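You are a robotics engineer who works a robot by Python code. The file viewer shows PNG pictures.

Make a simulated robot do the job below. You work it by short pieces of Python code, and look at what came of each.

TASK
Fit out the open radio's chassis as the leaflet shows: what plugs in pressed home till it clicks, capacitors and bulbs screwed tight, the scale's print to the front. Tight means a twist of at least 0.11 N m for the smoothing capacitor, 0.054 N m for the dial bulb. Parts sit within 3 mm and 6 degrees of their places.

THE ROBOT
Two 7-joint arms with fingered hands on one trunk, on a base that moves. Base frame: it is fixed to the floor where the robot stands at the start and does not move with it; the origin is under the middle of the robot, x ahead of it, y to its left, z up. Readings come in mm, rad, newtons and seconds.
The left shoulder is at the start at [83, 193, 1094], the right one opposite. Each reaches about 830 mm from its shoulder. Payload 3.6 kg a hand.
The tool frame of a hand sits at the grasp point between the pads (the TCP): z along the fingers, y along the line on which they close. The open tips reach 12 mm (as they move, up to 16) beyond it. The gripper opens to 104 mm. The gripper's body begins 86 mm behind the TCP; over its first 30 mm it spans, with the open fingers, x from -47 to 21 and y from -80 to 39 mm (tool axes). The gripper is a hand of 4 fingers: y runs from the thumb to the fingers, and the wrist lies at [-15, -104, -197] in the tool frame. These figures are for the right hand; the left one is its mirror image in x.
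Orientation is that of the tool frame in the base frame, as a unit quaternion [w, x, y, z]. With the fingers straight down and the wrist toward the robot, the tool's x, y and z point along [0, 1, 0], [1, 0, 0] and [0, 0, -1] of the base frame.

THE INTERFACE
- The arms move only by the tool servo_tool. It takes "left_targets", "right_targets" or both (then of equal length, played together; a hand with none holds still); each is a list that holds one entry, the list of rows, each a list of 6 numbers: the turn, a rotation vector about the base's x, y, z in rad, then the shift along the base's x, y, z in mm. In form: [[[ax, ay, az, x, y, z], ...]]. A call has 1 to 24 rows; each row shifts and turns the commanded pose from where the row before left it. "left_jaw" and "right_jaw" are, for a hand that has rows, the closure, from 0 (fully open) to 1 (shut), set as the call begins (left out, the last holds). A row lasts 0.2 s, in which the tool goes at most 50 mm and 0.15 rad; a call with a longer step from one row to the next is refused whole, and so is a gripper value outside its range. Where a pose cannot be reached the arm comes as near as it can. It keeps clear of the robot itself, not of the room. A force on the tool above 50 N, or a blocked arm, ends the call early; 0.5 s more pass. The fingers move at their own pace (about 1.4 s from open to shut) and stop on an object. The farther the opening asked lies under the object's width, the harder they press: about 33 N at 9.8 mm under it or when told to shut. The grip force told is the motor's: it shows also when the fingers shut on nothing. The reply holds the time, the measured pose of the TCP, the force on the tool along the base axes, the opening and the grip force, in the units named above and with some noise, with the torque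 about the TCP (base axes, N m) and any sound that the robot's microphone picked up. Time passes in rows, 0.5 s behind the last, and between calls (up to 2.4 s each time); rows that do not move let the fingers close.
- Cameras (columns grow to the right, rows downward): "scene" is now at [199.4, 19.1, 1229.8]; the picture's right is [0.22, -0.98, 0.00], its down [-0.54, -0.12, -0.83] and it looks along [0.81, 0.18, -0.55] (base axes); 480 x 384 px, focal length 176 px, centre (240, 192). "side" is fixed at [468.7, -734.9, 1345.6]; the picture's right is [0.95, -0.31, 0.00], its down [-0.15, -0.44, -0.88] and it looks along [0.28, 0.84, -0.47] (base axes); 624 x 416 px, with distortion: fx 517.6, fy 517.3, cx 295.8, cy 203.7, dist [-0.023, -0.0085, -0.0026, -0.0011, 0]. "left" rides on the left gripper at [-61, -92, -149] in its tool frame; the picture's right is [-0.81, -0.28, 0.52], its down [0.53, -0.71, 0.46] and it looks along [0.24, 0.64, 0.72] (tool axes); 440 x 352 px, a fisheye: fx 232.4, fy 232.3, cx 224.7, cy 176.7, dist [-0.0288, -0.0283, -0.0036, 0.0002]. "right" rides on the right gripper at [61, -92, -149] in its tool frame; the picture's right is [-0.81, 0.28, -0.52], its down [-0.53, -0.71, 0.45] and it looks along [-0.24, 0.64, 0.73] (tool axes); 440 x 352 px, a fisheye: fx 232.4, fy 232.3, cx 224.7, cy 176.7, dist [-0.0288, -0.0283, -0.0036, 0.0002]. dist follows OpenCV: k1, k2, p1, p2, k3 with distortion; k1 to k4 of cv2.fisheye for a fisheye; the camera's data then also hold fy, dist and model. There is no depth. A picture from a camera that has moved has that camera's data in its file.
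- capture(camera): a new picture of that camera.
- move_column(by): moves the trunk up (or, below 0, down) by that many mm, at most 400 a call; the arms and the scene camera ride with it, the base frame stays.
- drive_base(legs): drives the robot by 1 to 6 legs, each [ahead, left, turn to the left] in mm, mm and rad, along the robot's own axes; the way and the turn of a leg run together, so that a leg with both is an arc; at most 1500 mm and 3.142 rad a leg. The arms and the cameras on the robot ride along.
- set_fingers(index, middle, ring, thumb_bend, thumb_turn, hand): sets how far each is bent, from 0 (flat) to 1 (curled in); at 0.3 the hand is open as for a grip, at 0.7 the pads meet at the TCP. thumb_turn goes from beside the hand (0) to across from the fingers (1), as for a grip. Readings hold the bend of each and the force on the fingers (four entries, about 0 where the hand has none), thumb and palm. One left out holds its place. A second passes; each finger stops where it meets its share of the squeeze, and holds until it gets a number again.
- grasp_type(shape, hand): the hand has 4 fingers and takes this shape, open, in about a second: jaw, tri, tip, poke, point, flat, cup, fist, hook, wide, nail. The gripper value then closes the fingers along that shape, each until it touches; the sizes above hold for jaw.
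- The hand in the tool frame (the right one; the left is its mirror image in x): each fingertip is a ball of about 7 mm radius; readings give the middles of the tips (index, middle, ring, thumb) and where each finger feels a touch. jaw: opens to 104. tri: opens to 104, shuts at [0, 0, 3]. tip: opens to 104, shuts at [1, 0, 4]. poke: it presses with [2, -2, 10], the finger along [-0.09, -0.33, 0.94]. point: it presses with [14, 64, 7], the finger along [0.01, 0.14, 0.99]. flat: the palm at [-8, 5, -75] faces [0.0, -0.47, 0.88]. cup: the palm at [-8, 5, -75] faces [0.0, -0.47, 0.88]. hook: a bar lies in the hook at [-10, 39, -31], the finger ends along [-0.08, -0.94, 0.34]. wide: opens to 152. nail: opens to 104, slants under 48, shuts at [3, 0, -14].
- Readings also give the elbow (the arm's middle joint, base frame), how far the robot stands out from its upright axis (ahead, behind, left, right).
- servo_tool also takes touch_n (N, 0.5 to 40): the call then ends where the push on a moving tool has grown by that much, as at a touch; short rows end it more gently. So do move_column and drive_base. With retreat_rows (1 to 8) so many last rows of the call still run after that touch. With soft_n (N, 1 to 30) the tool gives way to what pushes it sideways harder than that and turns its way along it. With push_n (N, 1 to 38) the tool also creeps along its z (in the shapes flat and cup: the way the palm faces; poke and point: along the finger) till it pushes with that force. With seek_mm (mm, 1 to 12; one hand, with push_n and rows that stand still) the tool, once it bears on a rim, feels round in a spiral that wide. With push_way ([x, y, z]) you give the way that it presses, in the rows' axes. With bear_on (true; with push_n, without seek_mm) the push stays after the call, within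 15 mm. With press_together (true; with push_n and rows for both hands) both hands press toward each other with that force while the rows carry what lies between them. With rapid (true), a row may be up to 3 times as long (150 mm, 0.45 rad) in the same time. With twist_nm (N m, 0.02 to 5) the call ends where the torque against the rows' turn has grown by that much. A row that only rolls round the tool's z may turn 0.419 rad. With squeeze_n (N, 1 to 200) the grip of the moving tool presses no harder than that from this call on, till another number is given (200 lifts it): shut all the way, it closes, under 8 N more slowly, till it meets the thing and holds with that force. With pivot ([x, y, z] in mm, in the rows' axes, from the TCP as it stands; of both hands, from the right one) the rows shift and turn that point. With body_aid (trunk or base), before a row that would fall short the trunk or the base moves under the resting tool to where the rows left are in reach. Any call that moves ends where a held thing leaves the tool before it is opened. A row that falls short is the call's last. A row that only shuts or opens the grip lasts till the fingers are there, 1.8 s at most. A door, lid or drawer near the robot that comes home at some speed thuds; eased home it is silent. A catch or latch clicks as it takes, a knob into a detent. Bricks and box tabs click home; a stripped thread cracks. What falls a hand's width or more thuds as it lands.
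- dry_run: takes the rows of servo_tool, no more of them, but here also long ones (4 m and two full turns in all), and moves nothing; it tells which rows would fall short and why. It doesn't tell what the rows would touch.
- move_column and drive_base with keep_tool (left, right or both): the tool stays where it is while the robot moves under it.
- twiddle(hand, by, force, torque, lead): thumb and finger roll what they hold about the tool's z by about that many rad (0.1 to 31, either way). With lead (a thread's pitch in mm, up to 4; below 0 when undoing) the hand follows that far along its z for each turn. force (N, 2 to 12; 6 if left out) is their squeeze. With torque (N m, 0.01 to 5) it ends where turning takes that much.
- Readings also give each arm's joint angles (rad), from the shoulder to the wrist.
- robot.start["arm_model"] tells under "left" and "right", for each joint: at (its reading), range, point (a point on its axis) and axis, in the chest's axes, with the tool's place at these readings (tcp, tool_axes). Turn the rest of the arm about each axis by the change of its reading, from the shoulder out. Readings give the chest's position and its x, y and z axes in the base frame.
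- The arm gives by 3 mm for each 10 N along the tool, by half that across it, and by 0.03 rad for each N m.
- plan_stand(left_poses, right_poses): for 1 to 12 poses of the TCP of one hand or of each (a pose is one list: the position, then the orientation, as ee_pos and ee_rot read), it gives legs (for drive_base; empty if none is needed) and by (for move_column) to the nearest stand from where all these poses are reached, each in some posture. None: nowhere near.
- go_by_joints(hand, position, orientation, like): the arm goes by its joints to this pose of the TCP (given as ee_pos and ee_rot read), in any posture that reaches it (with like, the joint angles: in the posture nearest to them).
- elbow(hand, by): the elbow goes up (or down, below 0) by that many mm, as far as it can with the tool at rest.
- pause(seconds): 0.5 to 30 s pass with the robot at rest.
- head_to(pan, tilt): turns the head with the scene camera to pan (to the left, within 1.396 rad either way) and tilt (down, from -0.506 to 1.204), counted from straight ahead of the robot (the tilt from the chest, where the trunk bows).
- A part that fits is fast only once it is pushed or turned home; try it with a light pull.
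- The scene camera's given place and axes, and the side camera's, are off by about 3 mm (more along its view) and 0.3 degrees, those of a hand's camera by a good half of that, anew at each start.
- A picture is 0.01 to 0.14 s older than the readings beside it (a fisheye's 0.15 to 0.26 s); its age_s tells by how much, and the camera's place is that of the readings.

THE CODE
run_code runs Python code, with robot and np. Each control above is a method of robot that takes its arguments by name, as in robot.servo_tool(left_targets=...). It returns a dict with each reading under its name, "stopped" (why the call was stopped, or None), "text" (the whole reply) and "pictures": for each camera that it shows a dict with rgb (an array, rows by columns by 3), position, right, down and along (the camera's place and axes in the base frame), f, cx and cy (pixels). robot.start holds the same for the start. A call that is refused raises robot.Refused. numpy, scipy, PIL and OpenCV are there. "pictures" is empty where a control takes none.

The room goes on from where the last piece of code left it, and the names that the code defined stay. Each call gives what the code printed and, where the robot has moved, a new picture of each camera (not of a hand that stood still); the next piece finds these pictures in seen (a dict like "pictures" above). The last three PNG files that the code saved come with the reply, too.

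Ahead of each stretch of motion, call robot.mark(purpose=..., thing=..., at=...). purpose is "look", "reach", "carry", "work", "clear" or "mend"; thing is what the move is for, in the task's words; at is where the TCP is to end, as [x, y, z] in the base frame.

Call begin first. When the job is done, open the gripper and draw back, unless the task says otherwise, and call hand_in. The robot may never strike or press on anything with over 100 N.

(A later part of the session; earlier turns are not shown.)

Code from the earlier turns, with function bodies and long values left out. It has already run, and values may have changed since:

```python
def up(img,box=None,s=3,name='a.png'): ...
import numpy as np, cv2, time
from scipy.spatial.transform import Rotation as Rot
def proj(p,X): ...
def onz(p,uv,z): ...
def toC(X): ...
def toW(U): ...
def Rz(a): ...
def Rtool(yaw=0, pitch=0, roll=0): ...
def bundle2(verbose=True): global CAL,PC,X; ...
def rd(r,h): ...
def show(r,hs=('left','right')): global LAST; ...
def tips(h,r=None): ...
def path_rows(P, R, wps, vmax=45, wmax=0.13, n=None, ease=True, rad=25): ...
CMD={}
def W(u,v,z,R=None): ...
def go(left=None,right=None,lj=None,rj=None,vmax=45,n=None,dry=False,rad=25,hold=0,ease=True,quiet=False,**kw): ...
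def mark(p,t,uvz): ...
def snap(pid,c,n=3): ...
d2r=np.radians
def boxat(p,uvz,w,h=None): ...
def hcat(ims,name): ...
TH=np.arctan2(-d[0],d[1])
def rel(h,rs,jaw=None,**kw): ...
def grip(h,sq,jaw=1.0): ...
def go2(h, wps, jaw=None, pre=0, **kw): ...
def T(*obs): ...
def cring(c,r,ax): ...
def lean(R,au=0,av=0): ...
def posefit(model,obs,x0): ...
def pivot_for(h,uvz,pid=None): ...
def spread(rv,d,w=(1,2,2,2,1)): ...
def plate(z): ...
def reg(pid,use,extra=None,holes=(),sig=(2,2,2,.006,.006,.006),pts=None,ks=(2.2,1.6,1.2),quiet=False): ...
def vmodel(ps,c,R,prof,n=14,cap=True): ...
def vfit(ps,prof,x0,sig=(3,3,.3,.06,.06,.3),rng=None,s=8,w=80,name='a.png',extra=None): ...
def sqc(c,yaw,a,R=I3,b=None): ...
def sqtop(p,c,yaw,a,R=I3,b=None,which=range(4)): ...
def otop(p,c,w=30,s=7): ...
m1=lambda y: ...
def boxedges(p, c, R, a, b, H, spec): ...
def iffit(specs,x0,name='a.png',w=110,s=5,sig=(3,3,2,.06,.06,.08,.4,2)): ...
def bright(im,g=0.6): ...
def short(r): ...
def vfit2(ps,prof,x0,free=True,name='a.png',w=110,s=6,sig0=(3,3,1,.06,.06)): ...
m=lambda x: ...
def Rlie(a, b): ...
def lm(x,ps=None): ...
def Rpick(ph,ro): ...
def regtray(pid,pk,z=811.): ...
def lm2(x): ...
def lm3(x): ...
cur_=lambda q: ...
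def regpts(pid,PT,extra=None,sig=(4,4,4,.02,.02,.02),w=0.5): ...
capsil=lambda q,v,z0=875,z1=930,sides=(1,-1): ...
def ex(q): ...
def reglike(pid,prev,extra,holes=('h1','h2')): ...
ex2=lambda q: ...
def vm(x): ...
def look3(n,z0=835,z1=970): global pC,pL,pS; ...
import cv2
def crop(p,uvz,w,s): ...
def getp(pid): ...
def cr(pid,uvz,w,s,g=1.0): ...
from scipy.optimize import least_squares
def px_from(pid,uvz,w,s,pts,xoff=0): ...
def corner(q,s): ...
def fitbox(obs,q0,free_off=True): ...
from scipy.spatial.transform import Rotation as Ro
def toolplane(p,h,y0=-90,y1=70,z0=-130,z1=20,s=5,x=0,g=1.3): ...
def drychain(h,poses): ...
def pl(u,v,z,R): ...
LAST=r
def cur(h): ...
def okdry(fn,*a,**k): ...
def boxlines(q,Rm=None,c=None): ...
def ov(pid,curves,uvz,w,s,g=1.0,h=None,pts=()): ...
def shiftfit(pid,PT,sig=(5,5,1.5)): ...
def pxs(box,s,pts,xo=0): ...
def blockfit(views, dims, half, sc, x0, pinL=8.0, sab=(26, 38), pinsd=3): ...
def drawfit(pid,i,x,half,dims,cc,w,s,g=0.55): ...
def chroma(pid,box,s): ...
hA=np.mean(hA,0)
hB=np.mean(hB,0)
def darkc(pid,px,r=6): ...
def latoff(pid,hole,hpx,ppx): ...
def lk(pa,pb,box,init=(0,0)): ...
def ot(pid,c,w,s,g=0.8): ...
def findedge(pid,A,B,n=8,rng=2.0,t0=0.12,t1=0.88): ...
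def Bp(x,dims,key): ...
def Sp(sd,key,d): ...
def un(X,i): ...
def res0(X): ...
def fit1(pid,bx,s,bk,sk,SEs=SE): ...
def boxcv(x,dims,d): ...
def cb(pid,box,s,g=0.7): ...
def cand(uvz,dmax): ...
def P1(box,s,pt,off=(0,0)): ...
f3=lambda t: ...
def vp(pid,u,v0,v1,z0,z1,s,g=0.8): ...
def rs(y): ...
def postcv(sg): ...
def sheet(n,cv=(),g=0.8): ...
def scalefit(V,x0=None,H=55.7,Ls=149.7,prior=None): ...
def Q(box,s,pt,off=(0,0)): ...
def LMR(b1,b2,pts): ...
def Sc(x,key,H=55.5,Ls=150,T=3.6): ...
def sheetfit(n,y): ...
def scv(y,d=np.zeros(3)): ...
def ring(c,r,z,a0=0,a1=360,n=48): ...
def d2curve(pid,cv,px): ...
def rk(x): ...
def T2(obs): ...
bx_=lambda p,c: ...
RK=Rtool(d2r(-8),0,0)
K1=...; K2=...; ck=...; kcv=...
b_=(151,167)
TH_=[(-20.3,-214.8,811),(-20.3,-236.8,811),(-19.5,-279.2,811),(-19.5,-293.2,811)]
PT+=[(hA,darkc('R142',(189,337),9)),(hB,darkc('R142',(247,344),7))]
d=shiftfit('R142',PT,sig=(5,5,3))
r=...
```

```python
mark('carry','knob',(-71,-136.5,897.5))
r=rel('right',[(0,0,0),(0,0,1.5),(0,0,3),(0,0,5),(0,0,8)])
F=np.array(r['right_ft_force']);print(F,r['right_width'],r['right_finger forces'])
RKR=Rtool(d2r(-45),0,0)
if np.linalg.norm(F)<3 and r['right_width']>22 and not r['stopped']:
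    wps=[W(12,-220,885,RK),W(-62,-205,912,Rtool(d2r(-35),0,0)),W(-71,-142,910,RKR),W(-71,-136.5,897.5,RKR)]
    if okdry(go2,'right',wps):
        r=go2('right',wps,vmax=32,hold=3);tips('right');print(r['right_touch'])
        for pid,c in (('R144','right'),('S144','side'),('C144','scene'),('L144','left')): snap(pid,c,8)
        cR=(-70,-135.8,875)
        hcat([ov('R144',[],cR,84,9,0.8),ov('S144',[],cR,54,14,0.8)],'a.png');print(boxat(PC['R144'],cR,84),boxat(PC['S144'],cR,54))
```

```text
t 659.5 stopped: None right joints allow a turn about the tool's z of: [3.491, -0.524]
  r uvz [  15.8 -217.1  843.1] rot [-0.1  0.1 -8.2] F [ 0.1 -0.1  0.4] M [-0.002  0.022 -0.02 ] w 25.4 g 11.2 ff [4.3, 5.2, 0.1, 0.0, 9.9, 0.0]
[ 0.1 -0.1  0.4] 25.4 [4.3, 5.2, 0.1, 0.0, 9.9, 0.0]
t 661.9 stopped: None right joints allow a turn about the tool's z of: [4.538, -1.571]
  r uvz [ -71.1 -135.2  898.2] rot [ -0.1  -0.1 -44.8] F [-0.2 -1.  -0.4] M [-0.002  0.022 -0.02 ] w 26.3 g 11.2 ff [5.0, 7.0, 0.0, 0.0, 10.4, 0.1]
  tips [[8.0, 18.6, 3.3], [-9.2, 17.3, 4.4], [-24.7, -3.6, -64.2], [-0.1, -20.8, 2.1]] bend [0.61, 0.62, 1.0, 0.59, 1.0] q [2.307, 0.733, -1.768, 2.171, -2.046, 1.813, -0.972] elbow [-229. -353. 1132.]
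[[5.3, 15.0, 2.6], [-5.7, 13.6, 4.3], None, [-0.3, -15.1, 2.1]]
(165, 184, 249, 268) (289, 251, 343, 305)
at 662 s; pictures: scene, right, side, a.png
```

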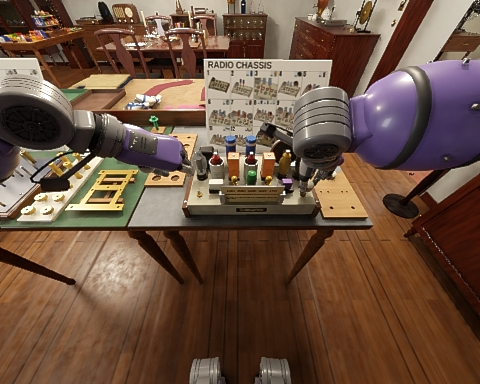

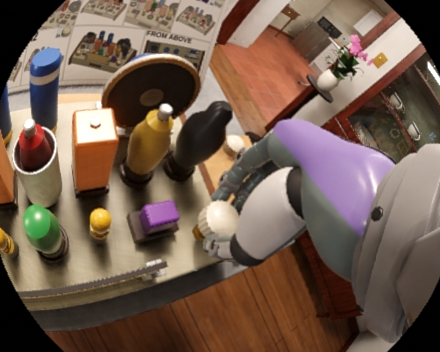

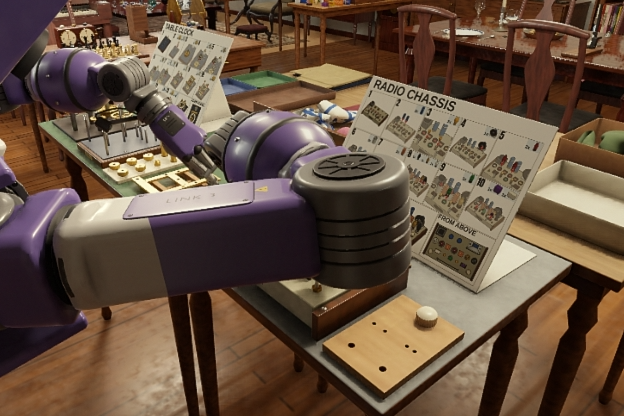

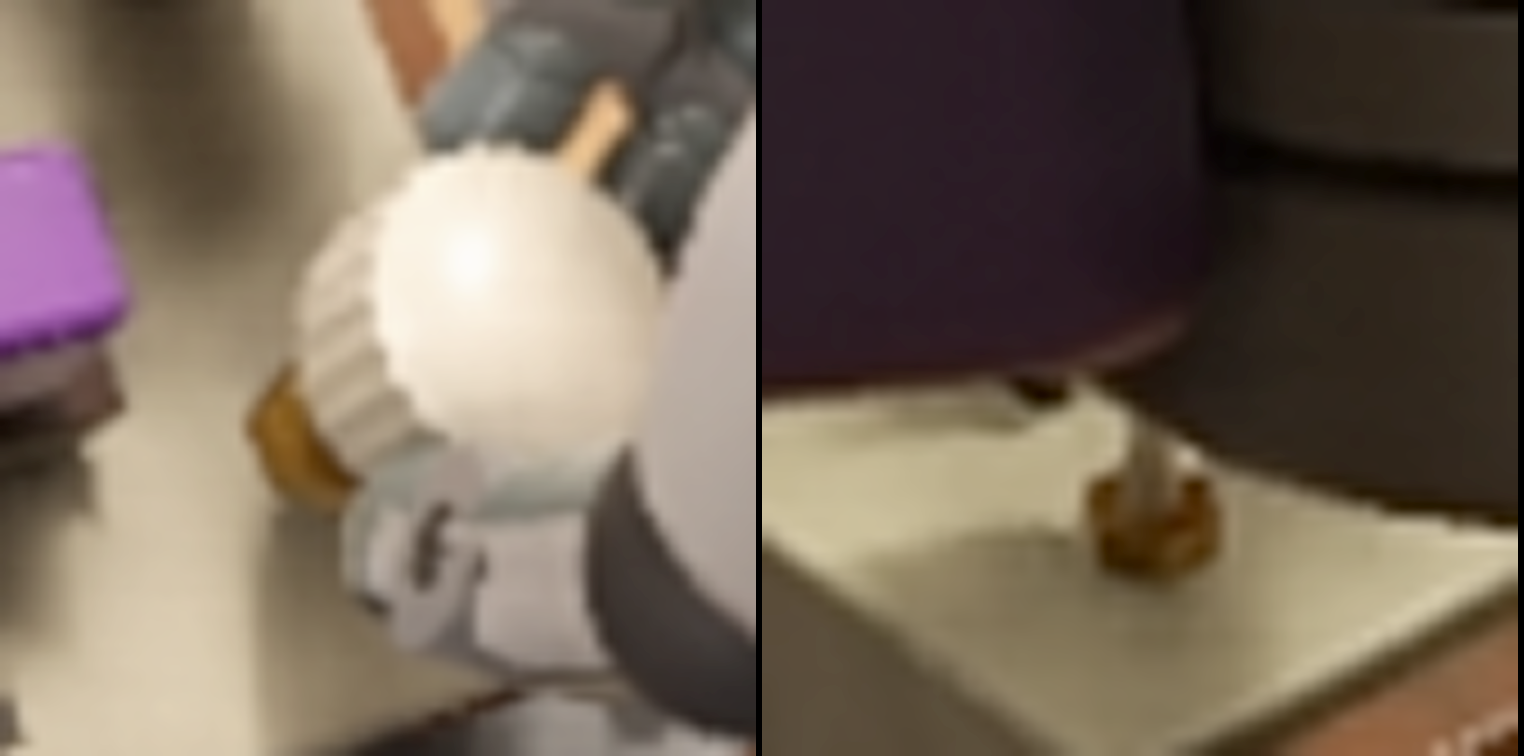

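```python
hcat([cb('R143',(60,268,106,314),15,0.8),cb('R143',(190,190,246,246),690/56,0.7)],'a.png')
hcat([cb('R144',(185,190,245,250),12,1.1),cb('R144',(118,192,190,290),720/98,0.7)],'b.png')
```

```text
at 662 s; pictures: a.png, b.png
```

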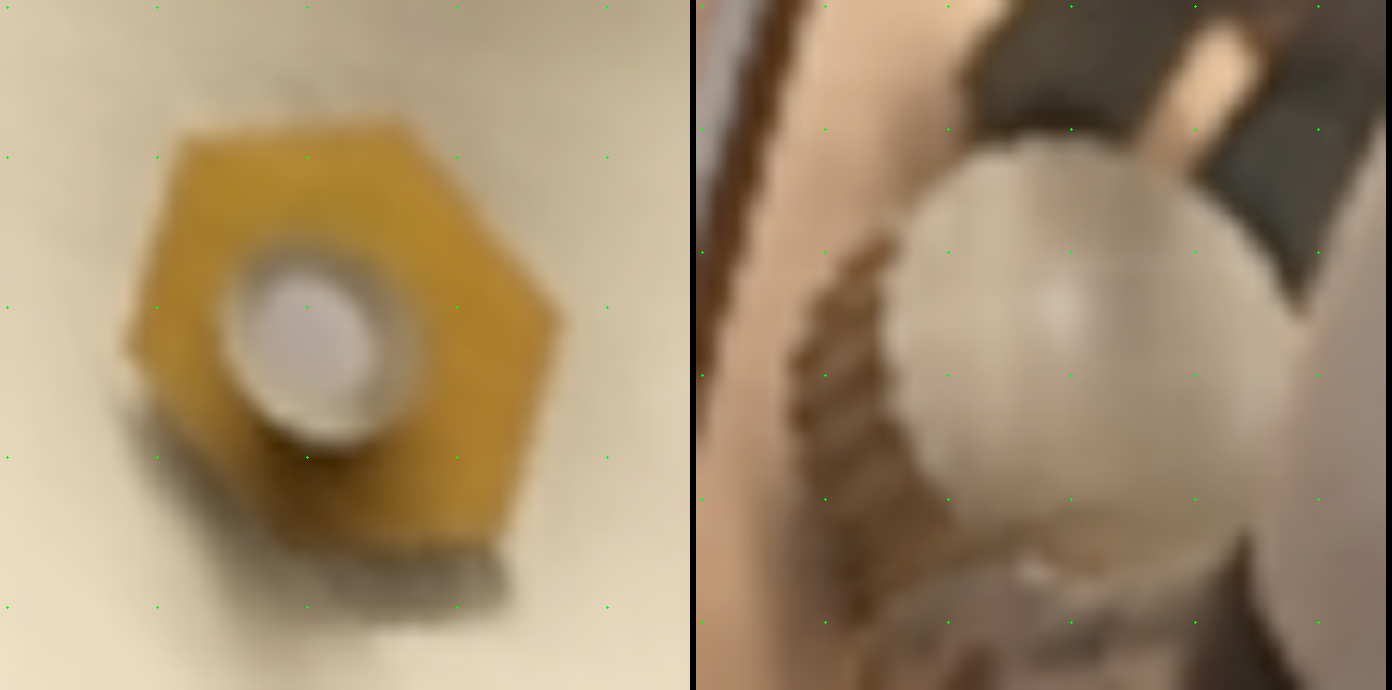

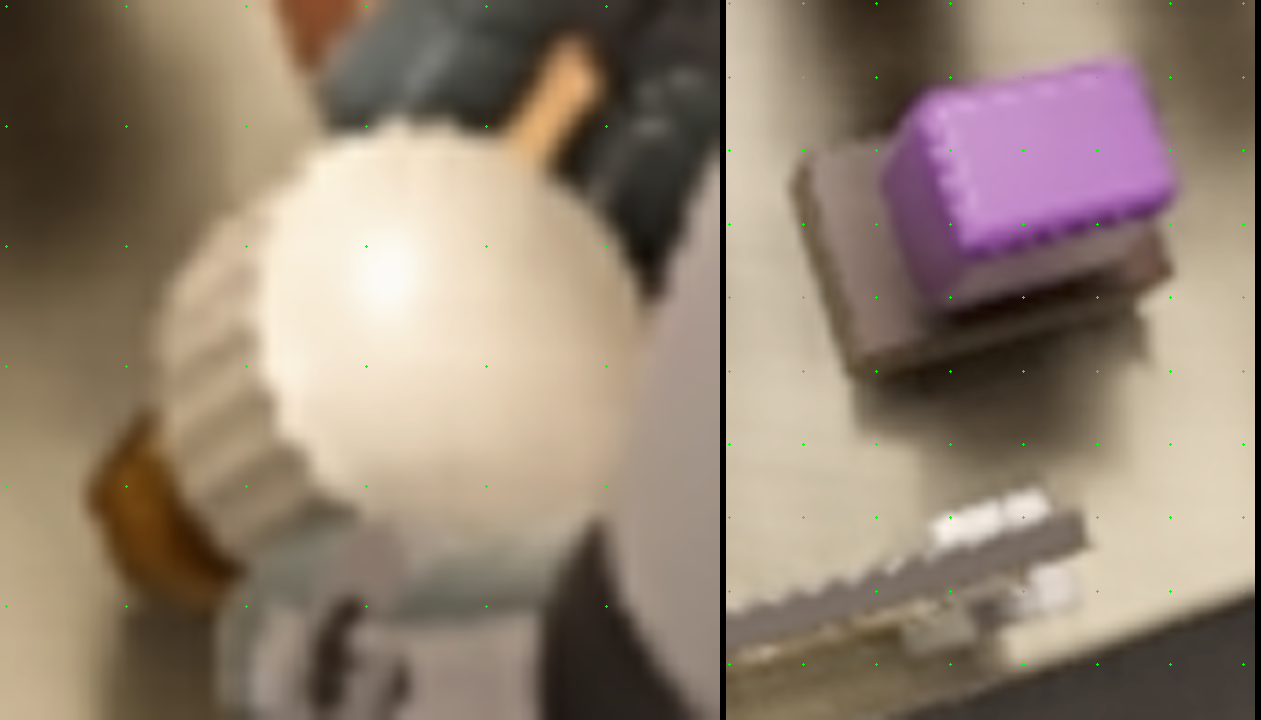

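```python
PT=[(np.array(X_,float),darkc('R143',P1((166,159),6,p),5)) for X_,p in zip(TH_,[(227,644),(368,688),(600,747),(668,760)])]+[(hA,darkc('R143',(202,340),9))]
hexpx=pxs((60,268),15,[(183,137),(407,120),(566,315),(502,550),(285,552),(122,350)])
d143=shiftfit('R143',PT,sig=(5,5,2))
HX=np.array([toC(onz(PC['R143'],p,860+d143[2]))-d143 for p in hexpx]);hc=HX.mean(0)
ang=np.degrees(np.arctan2(HX[:,1]-hc[1],HX[:,0]-hc[0]));print('hex',hc.round(2),np.hypot(*(HX-hc)[:,:2].T).round(2),ang.round(0))
print('shaft top',(toC(onz(PC['R143'],P1((60,268),15,(315,338)),874.5+d143[2]))-d143).round(2))
def knobfit(pid,rim,bot,c0_,zfix,zsd,R_=15.8,tsd=0.02):
    def rings(x):
        Rm=Ro.from_rotvec([x[3],x[4],0]).as_matrix()
        return [x[:3]+ring((0,0),x[5],z,n=90)@Rm.T for z in (15,0)]
    def res(x):
        a_,b_=rings(x)
        return np.r_[[d2curve(pid,a_,p)/0.35 for p in rim],[d2curve(pid,b_,p)/0.45 for p in bot],(x[2]-zfix)/zsd,x[3:5]/tsd,(x[5]-R_)/0.25]
    r=least_squares(res,np.r_[c0_,zfix,1e-4,1e-4,R_],x_scale=[1,1,1,.02,.02,1]);x=r.x
    print(pid,'knob bottom centre',x[:3].round(2),'tilt',np.degrees(x[3:5]).round(1),'r',x[5].round(2),'rms',np.sqrt(np.mean(r.fun**2)).round(2));return x,rings(x)
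s_=690/56
k143,_=knobfit('R143',pxs((190,190),s_,[(886,330),(897,420),(945,505),(950,168),(1060,131),(1190,180),(1285,300),(1225,560)],696),pxs((190,190),s_,[(787,380),(800,480),(830,280)],696),np.array(K1)+d143[:2],811.5+d143[2],0.3)
print('in chassis frame',(k143[:3]-d143).round(2))
camz=lambda pid: toC(np.array(PC[pid]['position']))[2]
dzk=camz('R143')-k143[2];print('camera above knob bottom',dzk)
rim144=pxs((185,190),12,[(258,300),(268,385),(310,478),(300,165),(410,124),(540,165),(640,310)]);bot144=pxs((185,190),12,[(157,340),(165,430),(235,555),(200,245)])
k144,rg=knobfit('R144',rim144,bot144,(-70,-136),camz('R144')-dzk,0.3)
s2=720/98
PT=[(np.array(X_,float),p) for X_,p in zip([(-40.1,-73.1,867.2),(-63.1,-73.1,867.2),(-63.1,-111.7,867.2),(-63.1,-73.1,856),(-40.1,-73.1,856),(-84.3,-79.4,886),(-84.3,-68,886)],pxs((118,192),s2,[(806,160),(868,352),(1172,268),(852,378),(790,182),(1042,488),(930,520)],726))]
d144=shiftfit('R144',PT,sig=(5,5,2))
a0=np.mean((ang+30)%60)-30;hr=np.hypot(*(HX-hc)[:,:2].T).mean()
def hexcv(c,d): return [np.array([[c[0]+hr*np.cos(np.radians(a0+60*k)),c[1]+hr*np.sin(np.radians(a0+60*k)),z] for k in range(7)])+d for z in (860,856)]
hcat([ov('R144',rg+hexcv((-70,-135.8),d144),cR,70,12,0.9)],'a.png')
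print('knob relative to shaft',(k144[:3]-d144-[-70,-135.8,874.5]).round(2))
```

```text
shift [-0.95 -0.13  2.36] sd [0.26 0.54 0.85] rms px 0.46
hex [ -69.17 -135.76  860.  ] [7.94 8.14 8.09 8.17 7.95 7.98] [  59.   -1.  -59. -123.  179.  119.]
shaft top [ -69.05 -135.85  874.5 ]
R143 knob bottom centre [  17.37 -216.48  813.85] tilt [-1.2 -1.1] r 15.78 rms 0.78
in chassis frame [  18.32 -216.35  811.5 ]
camera above knob bottom 164.44149154838738
R144 knob bottom centre [ -70.33 -137.6   884.23] tilt [-0.2 -0.8] r 15.77 rms 0.71
shift [-0.63 -0.61  0.09] sd [0.24 0.37 1.13] rms px 0.67
knob relative to shaft [ 0.29 -1.19  9.64]
at 662 s; pictures: a.png
```

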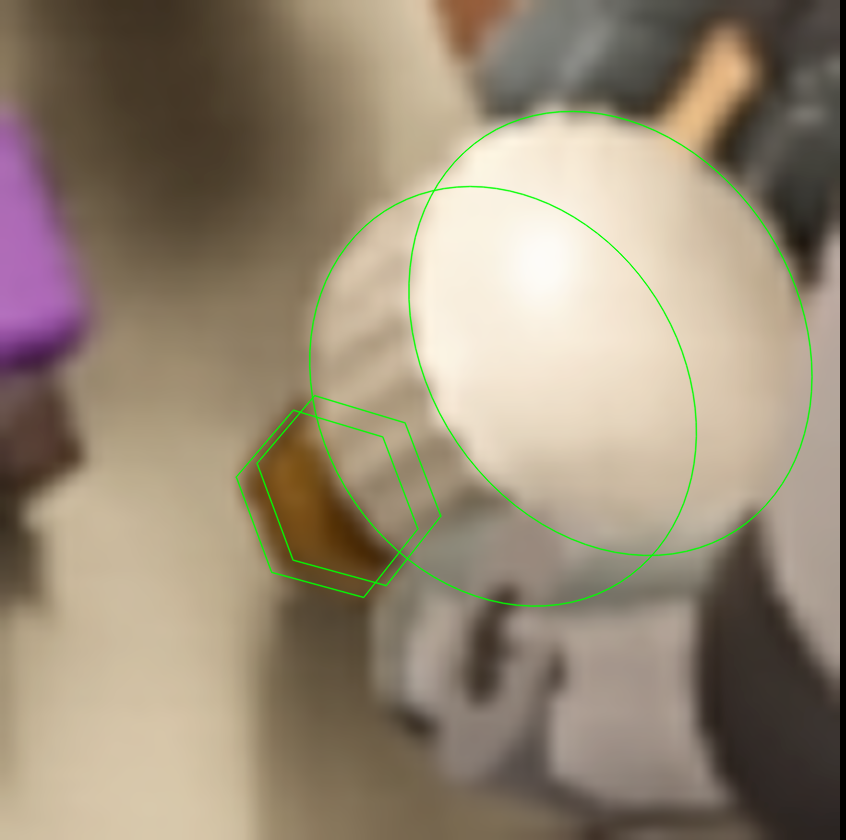

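```python
import inspect
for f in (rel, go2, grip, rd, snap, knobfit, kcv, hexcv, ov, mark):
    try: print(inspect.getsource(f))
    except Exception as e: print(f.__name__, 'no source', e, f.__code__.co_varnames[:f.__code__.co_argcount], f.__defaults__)
rd(LAST,'right')
print(LAST['text'][:1500])
```

```text
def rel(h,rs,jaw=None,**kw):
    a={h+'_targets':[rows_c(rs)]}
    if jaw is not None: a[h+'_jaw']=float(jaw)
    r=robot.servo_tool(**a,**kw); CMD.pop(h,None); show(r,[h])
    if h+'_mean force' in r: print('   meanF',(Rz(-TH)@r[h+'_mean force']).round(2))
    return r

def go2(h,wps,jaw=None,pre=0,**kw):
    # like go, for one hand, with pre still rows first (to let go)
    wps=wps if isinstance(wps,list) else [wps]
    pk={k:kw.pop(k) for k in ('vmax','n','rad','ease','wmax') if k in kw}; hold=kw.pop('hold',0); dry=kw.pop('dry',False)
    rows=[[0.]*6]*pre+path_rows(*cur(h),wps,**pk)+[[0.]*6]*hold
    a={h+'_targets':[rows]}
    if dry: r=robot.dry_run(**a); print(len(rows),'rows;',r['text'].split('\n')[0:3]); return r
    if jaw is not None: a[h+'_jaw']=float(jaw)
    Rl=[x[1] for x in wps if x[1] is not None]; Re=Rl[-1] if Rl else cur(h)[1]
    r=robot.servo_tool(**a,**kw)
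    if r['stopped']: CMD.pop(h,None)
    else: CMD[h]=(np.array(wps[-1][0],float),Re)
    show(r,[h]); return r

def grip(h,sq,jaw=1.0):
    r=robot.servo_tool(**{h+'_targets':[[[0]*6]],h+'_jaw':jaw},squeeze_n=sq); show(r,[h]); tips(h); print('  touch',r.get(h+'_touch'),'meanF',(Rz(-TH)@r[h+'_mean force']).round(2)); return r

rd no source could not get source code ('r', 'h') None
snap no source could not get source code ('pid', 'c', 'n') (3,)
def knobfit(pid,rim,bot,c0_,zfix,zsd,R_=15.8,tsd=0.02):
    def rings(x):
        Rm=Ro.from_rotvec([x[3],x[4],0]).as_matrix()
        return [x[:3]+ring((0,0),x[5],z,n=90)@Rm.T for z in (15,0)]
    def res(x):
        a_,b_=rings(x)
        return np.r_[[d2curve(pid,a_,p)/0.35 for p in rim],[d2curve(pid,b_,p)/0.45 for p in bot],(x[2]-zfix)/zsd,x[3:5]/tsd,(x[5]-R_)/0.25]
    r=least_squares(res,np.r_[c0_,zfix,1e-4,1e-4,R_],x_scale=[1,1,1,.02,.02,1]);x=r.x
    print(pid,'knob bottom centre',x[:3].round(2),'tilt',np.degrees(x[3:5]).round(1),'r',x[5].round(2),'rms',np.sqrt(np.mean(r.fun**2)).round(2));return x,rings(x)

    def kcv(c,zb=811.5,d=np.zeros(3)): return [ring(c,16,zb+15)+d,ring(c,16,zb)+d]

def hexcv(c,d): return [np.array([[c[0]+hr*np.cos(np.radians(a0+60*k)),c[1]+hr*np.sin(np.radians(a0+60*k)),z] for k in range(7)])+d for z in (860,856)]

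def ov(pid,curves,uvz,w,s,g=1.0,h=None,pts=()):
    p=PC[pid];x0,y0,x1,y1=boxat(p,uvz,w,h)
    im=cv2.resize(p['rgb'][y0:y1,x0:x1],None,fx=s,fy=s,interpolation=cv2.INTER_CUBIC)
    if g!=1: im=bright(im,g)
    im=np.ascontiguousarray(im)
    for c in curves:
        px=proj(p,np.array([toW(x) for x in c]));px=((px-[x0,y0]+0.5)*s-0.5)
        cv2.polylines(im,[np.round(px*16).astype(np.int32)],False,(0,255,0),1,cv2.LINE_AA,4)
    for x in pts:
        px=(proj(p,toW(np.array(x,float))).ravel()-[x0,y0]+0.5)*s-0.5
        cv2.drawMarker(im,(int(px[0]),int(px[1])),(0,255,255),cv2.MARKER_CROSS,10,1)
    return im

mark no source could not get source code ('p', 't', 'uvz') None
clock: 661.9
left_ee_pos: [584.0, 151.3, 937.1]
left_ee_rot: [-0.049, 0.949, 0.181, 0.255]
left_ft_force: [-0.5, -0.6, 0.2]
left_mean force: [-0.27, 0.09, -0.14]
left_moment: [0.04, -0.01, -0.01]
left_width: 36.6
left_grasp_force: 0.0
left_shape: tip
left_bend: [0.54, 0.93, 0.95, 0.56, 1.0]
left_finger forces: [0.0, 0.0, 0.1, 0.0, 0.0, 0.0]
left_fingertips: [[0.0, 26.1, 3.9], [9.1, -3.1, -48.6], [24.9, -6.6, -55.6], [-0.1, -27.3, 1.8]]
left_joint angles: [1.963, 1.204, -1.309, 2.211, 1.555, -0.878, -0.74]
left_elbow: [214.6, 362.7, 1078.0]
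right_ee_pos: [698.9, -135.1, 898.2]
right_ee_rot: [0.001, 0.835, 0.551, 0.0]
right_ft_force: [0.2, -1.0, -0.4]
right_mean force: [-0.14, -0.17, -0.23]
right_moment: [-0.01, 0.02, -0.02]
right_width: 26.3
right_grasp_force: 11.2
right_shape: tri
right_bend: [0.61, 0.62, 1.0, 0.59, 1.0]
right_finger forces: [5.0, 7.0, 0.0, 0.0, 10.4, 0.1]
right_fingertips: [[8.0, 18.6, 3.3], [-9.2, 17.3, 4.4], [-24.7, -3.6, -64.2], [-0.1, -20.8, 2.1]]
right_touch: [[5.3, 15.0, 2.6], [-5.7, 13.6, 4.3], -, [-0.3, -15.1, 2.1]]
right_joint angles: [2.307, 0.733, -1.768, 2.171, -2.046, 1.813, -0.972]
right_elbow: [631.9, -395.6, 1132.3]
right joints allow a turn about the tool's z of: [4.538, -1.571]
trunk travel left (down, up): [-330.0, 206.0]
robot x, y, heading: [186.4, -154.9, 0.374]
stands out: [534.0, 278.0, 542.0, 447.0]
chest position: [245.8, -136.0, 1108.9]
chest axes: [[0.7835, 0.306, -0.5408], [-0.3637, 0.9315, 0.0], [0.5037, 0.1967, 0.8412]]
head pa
at 662 s; pictures: none, as the robot has not moved
```

```python
snap('R145','right'); snap('S145','scene')
print([k for k in PC if k.endswith('144') or k.endswith('143')])
a=ov('R145',hexcv((-70,-135.8),np.zeros(3)),(-70,-135.8,875),50,8,0.8)
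from PIL import Image
Image.fromarray(a).save('a.png'); Image.fromarray(cv2.resize(PC['R145']['rgb'],None,fx=2,fy=2,interpolation=cv2.INTER_CUBIC)).save('b.png')
Image.fromarray(cv2.resize(PC['S145']['rgb'],None,fx=2,fy=2,interpolation=cv2.INTER_CUBIC)).save('c.png')
```

```text
['R143', 'R144', 'S144', 'C144', 'L144']
at 662 s; pictures: a.png, b.png, c.png
```

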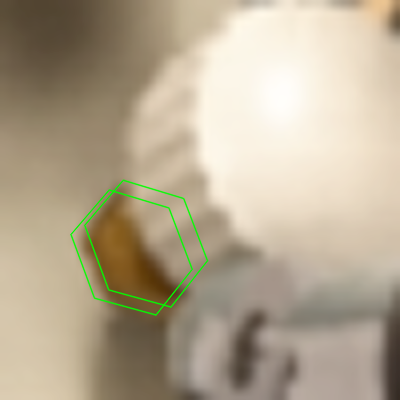

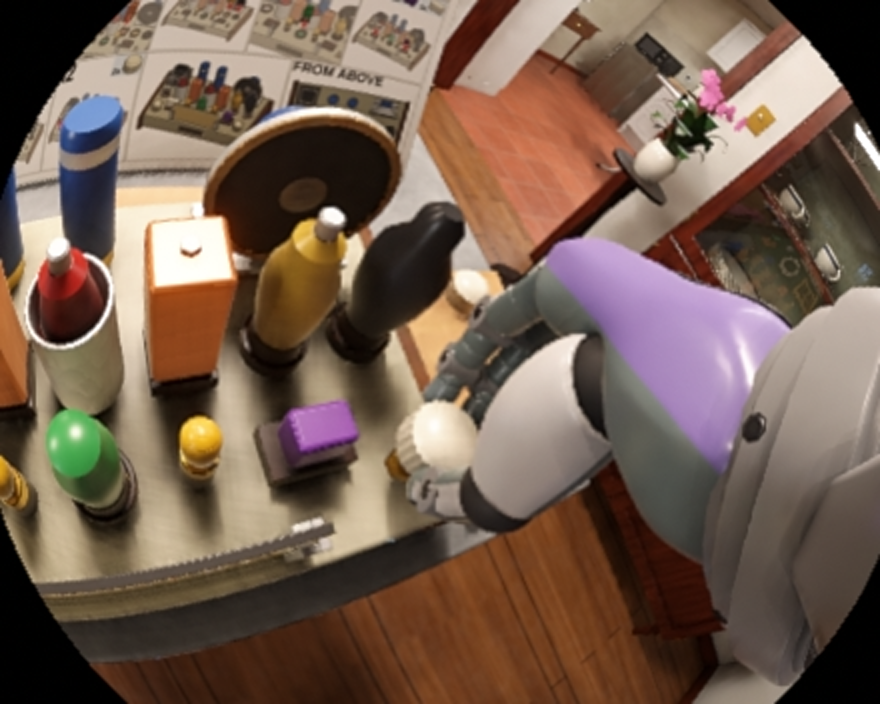

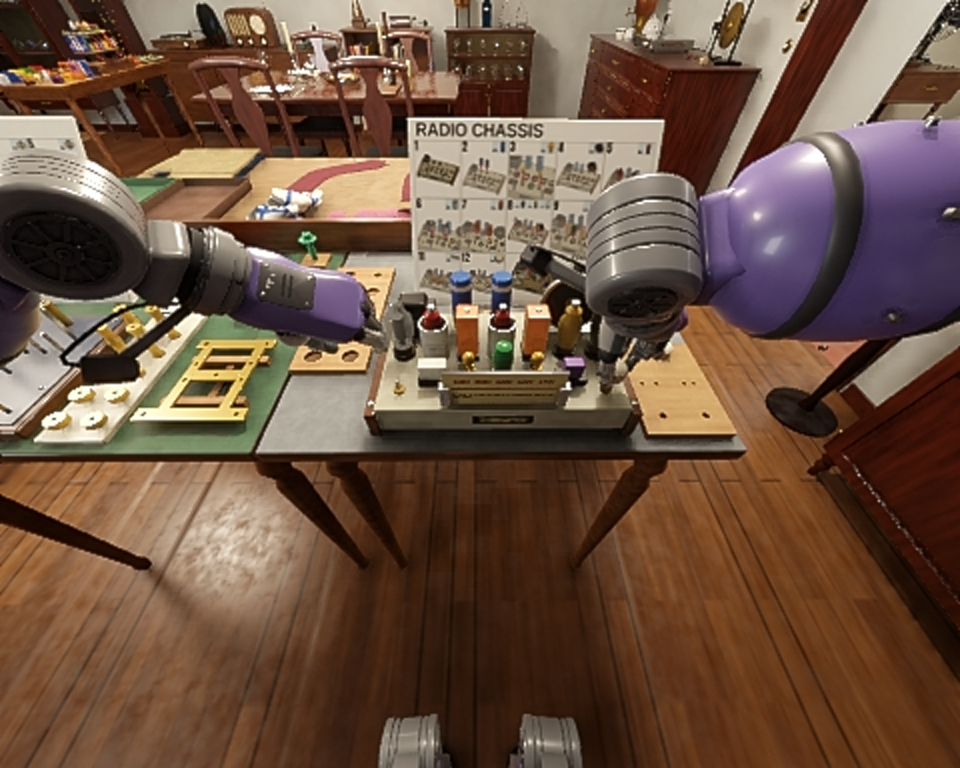

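```python
mark('carry','tuning knob onto the right shaft',(-70.9,-134.3,874))
r=rel('right',[(0.2,0.9,-4),(0,0,-3.5)]+[(0,0,-1.5)]*12,touch_n=5)
print(r['text'][:300]); tips('right')
```

```text
t 665.5 stopped: stopped in row 14 (right hand): the force on the tool changed by as much as was asked; the commanded pose now lies on the row's line, as far along as the tool got right joints allow a turn about the tool's z of: [4.538, -1.571] | heard: snap | stopped in row 14 (right hand): the force on the tool changed by as much as was asked; the commanded pose now lies on the row's line, as far along as the tool got
  r uvz [ -70.4 -135.8  874.1] rot [ -0.1  -0.1 -44.8] F [-0.6 -2.2 -0.2] M [0.004 0.009 0.04 ] w 25.0 g 16.1 ff [7.2, 9.1, 0.0, 0.1, 14.3, 0.0]
clock: 665.5
left_ee_pos: [584.0, 151.2, 937.1]
left_ee_rot: [-0.049, 0.949, 0.181, 0.255]
left_ft_force: [-0.7, 0.3, -0.2]
left_moment: [-0.01, -0.02, -0.02]
left_width: 36.6
left_grasp_force: 0.1
left_shape: tip
left_bend: [0.54, 0.93, 0.95, 0.56, 1.0]
left_finger forces: [0.0, 0.1, 0.0, 0.1, 0.0,
  tips [[7.5, 19.5, 4.3], [-9.1, 17.1, 3.2], [-24.7, -3.6, -64.2], [-0.2, -20.1, 3.5]] bend [0.61, 0.62, 1.0, 0.61, 1.0] q [2.262, 0.726, -1.798, 2.162, -2.101, 1.787, -0.951] elbow [-224. -348. 1120.]
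at 666 s; pictures: scene, right, side
```

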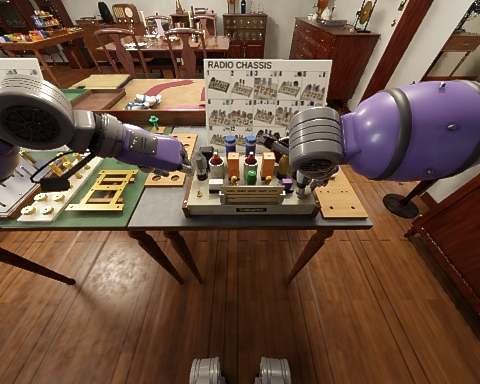

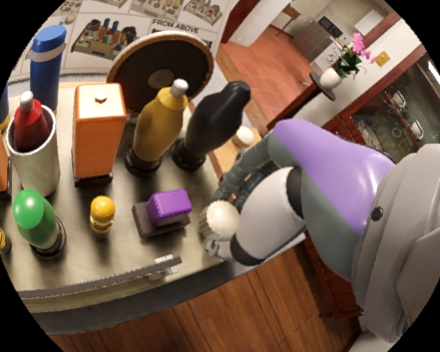

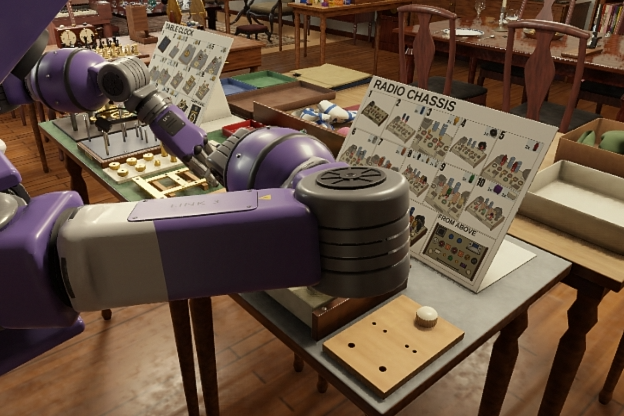

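```python
mark('work','light pull on the right knob',(-70.4,-135.8,875.5))
r=rel('right',[(0,0,0.7),(0,0,0.7)]+[(0,0,0)]*3,touch_n=3)
tips('right')
```

```text
t 666.8 stopped: stopped in row 4 (right hand): the force on the tool changed by as much as was asked; the commanded pose now lies on the row's line, as far along as the tool got right joints allow a turn about the tool's z of: [4.538, -1.571] | stopped in row 4 (right hand): the force on the tool changed by as much as was asked; the commanded pose now lies on the row's line, as far along as the tool got
  r uvz [ -70.5 -135.7  874.2] rot [ -0.   -0.2 -44.8] F [-0.2 -1.1 -1. ] M [ 0.009 -0.004 -0.01 ] w 25.0 g 15.9 ff [7.5, 8.7, 0.1, 0.0, 14.2, 0.1]
   meanF [-0.16 -2.33 -4.5 ]
  tips [[7.5, 19.5, 4.3], [-8.4, 18.1, 2.8], [-24.7, -3.6, -64.2], [0.4, -19.2, 2.0]] bend [0.61, 0.62, 1.0, 0.61, 1.0] q [2.26, 0.728, -1.798, 2.164, -2.101, 1.789, -0.951] elbow [-224. -348. 1120.]
at 667 s; pictures: scene, side
```

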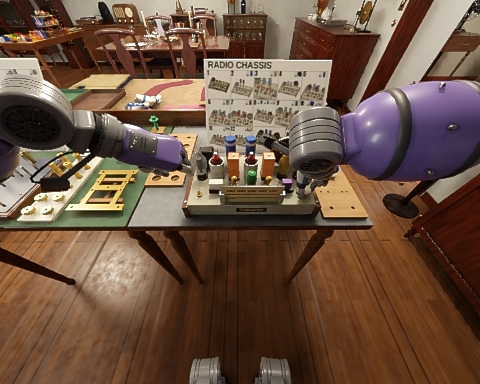

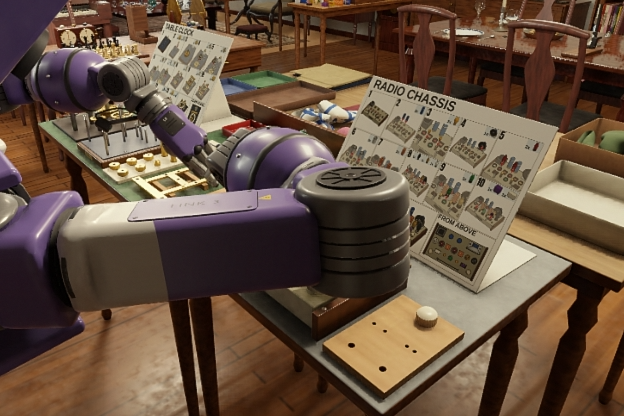

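```python
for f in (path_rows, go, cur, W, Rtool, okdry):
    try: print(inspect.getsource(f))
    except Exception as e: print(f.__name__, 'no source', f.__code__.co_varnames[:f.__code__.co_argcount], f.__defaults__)
print(K1,K2)
CMD.clear()
pl,Rl_=cur('left'); print(toC(pl), Rl_.round(3))
print(W(0,0,0,Rtool(0,0,0)))
```

```text
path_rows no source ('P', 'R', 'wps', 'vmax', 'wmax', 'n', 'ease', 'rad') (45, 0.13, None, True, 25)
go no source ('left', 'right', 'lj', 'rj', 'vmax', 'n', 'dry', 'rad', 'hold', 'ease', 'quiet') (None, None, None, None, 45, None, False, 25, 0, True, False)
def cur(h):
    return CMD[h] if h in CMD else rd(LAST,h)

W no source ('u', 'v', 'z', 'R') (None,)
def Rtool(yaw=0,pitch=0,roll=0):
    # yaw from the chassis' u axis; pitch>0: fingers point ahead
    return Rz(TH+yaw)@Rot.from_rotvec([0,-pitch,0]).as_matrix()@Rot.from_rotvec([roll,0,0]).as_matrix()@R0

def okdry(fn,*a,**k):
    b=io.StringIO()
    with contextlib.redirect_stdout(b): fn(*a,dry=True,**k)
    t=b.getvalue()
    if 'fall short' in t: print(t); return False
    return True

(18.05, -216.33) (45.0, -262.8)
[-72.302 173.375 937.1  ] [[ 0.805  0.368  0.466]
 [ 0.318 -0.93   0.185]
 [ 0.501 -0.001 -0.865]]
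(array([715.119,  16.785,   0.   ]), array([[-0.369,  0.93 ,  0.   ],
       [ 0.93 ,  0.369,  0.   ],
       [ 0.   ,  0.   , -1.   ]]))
at 667 s; pictures: none, as the robot has not moved
```

```python
CMD.clear()
RK2=Rtool(0,0,0)
wr=[W(-70.5,-135.7,906,RKR),W(-45,-225,908,Rtool(d2r*-25,0,0)) if not callable(d2r) else W(-45,-225,908,Rtool(d2r(-25),0,0)),W(43.5,-263.3,888,RK2),W(43.5,-263.3,852,RK2)]
rowsR=[[0.]*6]*2+path_rows(*cur('right'),wr,vmax=35,rad=18)+[[0.]*6]*3
wl=[W(-72,305,950,Rl_)]
rl=path_rows(*cur('left'),wl,vmax=25)
rowsL=[[0.]*6]*2+rl; rowsL+= [[0.]*6]*(len(rowsR)-len(rowsL))
print(len(rowsR),len(rl))
d=robot.dry_run(right_targets=[rowsR],left_targets=[rowsL]); print(d['text'][:600])
```

```text
15 7
every row is in reach
left fingertips at the last pose, as now bent (base frame): [[548.0, 251.0, 946.0], [520.0, 272.0, 995.0], [528.0, 279.0, 1010.0], [528.0, 300.0, 947.0]]
right fingertips at the last pose, as now bent (base frame): [[867.0, -198.0, 849.0], [872.0, -214.0, 850.0], [858.0, -237.0, 919.0], [834.0, -219.0, 851.0]]
at 667 s; pictures: scene, side
```

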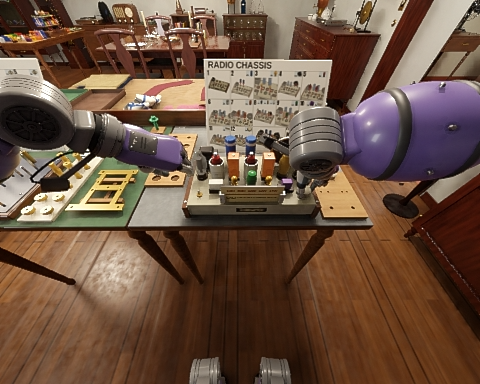

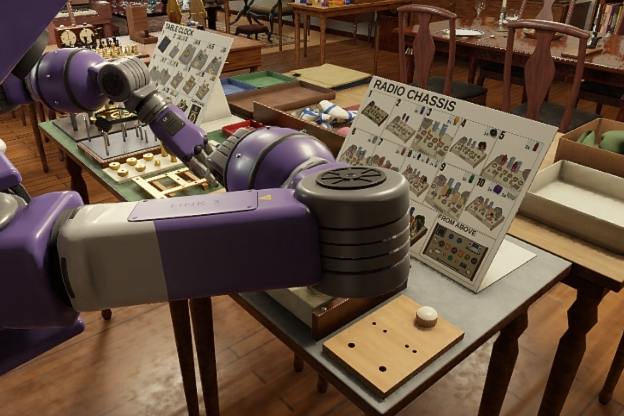

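```python
def showpath(h,rows):
    p,R=cur(h); p=np.array(p,float)
    for r_ in rows:
        p=p+r_[3:]; R=Rot.from_rotvec(r_[:3]).as_matrix()@R
        y=Rz(-TH)@R[:,1]
        print(toC(p).round(1), 'yaw %.0f'%np.degrees(np.arctan2(y[1],y[0])))
wr=[W(-70.5,-135.7,912,RKR),W(-50,-225,912,Rtool(np.radians(-25),0,0)),W(43.5,-263.3,890,RK2),W(43.5,-263.3,852,RK2)]
rowsR=[[0.]*6]*2+path_rows(*cur('right'),wr,vmax=28,rad=14)+[[0.]*6]*3
showpath('right',rowsR)
```

```text
[ -70.5 -135.7  874.2] yaw -45
[ -70.5 -135.7  874.2] yaw -45
[ -70.5 -135.7  887.2] yaw -45
[ -69.6 -139.8  908.8] yaw -45
[ -64.5 -161.6  912. ] yaw -39
[ -58.8 -186.6  912. ] yaw -34
[ -53.1 -211.5  912. ] yaw -28
[ -39.4 -229.2  909.5] yaw -22
[ -16.5 -238.7  904.1] yaw -16
[   6.6 -248.2  898.7] yaw -10
[  29.6 -257.6  893.3] yaw -4
[  43.2 -263.2  879.7] yaw 0
[  43.5 -263.3  860.9] yaw 0
[  43.5 -263.3  852. ] yaw 0
[  43.5 -263.3  852. ] yaw 0
[  43.5 -263.3  852. ] yaw 0
[  43.5 -263.3  852. ] yaw 0
at 667 s; pictures: none, as the robot has not moved
```

```python
rowsL=[[0.]*6]*2+rl; rowsL+= [[0.]*6]*(len(rowsR)-len(rowsL))
mark('reach','second tuning knob',(43.5,-263.3,852))
r=robot.servo_tool(right_targets=[rowsR],left_targets=[rowsL],right_jaw=0.6); show(r,['left','right'])
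CMD.clear()
if not r['stopped']:
    CMD['right']=wr[-1]; CMD['left']=wl[-1]
tips('right')
snap('R146','right'); snap('L146','left'); snap('C146','side'); snap('S146','scene')
a=ov('R146',kcv(K2),(45,-262.8,820),60,7,1.0)
b=ov('C146',kcv((-70,-135.8),860)+kcv(K2),(-10,-200,850),140,5,0.9)
Image.fromarray(a).save('a.png');Image.fromarray(b).save('b.png')
```

```text
t 671.1 stopped: None left joints allow a turn about the tool's z of: [2.793, -0.698] | right joints allow a turn about the tool's z of: [2.443, -0.349]
  l uvz [-70.5 305.5 948.6] rot [ 23.6 -23.6 -87.8] F [-0.3 -0.1 -0.2] M [-0.013 -0.059  0.   ] w 36.6 g 0.1 ff [0.0, 0.0, 0.0, 0.1, 0.0, 0.1]
  r uvz [  42.5 -263.3  853.1] rot [-0.2 -0.1 -0. ] F [ 0.5  0.5 -0.6] M [-0.009  0.004 -0.03 ] w 42.6 g 0.1 ff [0.1, 0.1, 0.0, 0.1, 0.1, 0.1]
  tips [[8.6, 28.1, 3.8], [-7.1, 27.8, 3.5], [-25.6, -7.2, -55.3], [-0.7, -30.0, 2.7]] bend [0.54, 0.54, 0.95, 0.53, 1.0] q [2.227, 1.075, -1.848, 1.731, -2.049, 0.887, -2.278] elbow [-305. -423. 1110.]
at 671 s; pictures: scene, right, left, side, a.png, b.png
```

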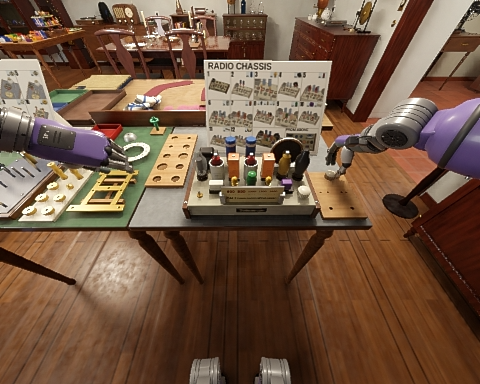

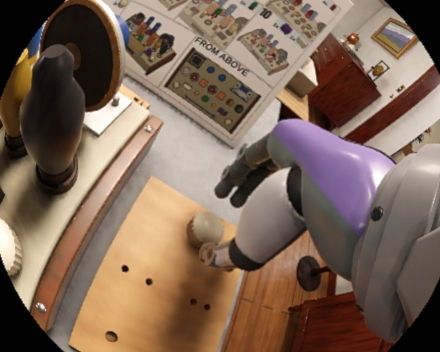

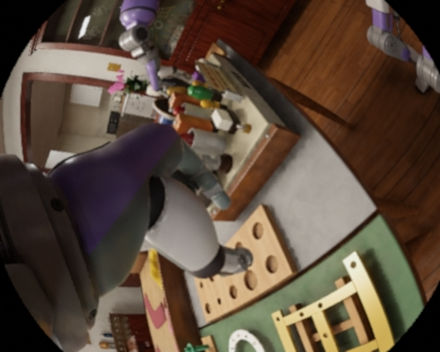

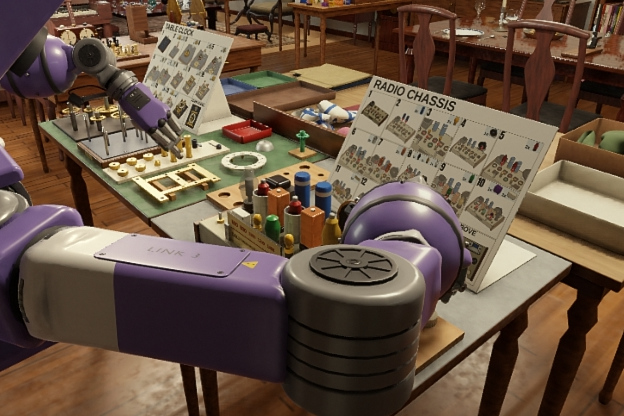

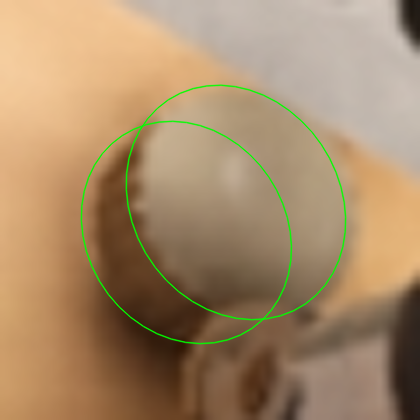

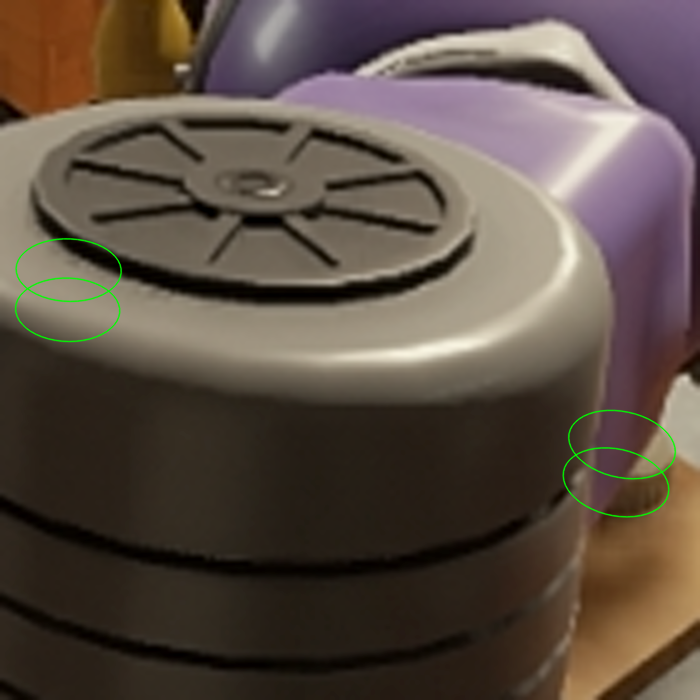

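```python
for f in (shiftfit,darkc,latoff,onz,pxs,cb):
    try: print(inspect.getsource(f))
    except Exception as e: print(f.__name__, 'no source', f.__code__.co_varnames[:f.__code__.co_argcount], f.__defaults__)
print(TH_,hA,hB)
a=ov('R146',kcv(K2,d=np.array([-1.5,-0.5,2.2])),(45,-262.8,820),60,10,0.9)
Image.fromarray(a).save('a.png'); print(boxat(PC['R146'],(45,-262.8,820),60,None))
```

```text
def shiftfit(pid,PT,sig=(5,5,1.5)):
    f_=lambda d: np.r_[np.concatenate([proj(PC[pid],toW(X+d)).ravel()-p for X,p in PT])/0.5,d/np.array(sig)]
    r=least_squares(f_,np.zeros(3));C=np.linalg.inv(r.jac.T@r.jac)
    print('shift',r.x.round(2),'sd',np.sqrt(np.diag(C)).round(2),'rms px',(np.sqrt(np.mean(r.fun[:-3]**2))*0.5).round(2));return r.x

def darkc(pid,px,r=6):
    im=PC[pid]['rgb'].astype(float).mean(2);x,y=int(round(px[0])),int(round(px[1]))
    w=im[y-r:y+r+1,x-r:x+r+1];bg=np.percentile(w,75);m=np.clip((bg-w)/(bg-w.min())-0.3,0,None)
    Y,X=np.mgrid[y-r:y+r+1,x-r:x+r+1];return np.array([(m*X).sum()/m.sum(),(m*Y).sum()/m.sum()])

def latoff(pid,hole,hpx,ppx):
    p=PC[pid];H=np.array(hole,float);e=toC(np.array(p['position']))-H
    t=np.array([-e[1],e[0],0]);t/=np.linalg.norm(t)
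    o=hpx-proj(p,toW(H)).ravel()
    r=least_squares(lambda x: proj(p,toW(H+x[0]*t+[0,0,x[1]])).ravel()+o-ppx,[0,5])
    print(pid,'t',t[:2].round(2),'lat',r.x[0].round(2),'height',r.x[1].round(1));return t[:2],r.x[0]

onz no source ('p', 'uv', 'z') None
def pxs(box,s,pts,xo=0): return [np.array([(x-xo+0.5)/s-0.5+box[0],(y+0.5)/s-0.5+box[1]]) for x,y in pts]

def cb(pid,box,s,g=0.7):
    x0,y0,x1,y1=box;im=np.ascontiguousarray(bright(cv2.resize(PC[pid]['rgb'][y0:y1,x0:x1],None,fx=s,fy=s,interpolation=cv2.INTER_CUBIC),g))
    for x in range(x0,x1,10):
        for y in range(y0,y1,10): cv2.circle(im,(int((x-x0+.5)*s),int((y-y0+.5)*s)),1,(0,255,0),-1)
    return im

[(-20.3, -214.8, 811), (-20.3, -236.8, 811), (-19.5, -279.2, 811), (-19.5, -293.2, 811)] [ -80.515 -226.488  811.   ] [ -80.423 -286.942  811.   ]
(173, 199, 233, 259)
at 671 s; pictures: a.png
```

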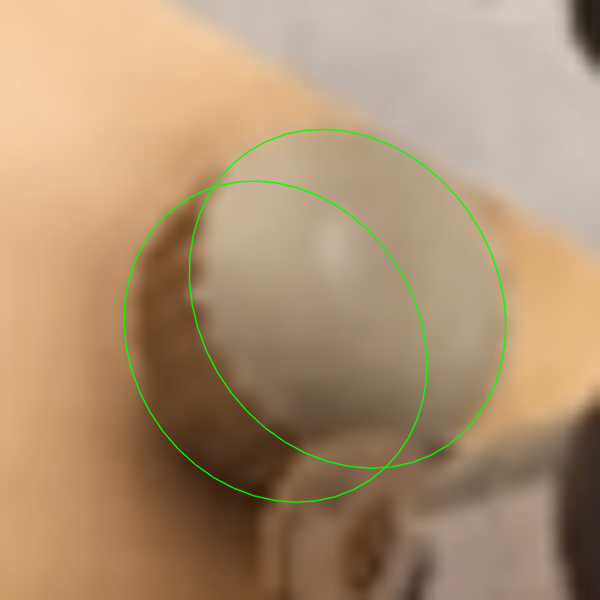

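```python
PT=[]
for X in TH_+[hA]:
    X=np.array(X,float); px=proj(PC['R146'],toW(X+[-1.5,-0.5,2.2])).ravel()
    if 8<px[0]<432 and 8<px[1]<344:
        c=darkc('R146',px,7 if X[0]<-50 else 5); PT.append((X,c)); print(px.round(1),c.round(1))
d=shiftfit('R146',PT,sig=(5,5,2.5))
print('TCP',toC(rd(LAST,'right')[0]).round(2),'cam',toC(np.array(PC['R146']['position'])).round(2))
a=ov('R146',kcv(K2,d=d),(45,-262.8,820),60,10,0.9)
Image.fromarray(a).save('a.png')
```

```text
[124.8 269.3] [124.6 268.3]
[148.5 282. ] [148.5 281.4]
[192.9 301.2] [192.7 301.2]
[206.4 306.5] [206.5 306.5]
[111.9 336.7] [111.9 335.2]
shift [-0.93 -0.37  1.62] sd [0.23 0.3  0.96] rms px 0.41
TCP [  42.52 -263.3   853.1 ] cam [ -51.   -200.63 1004.99]
at 671 s; pictures: a.png
```

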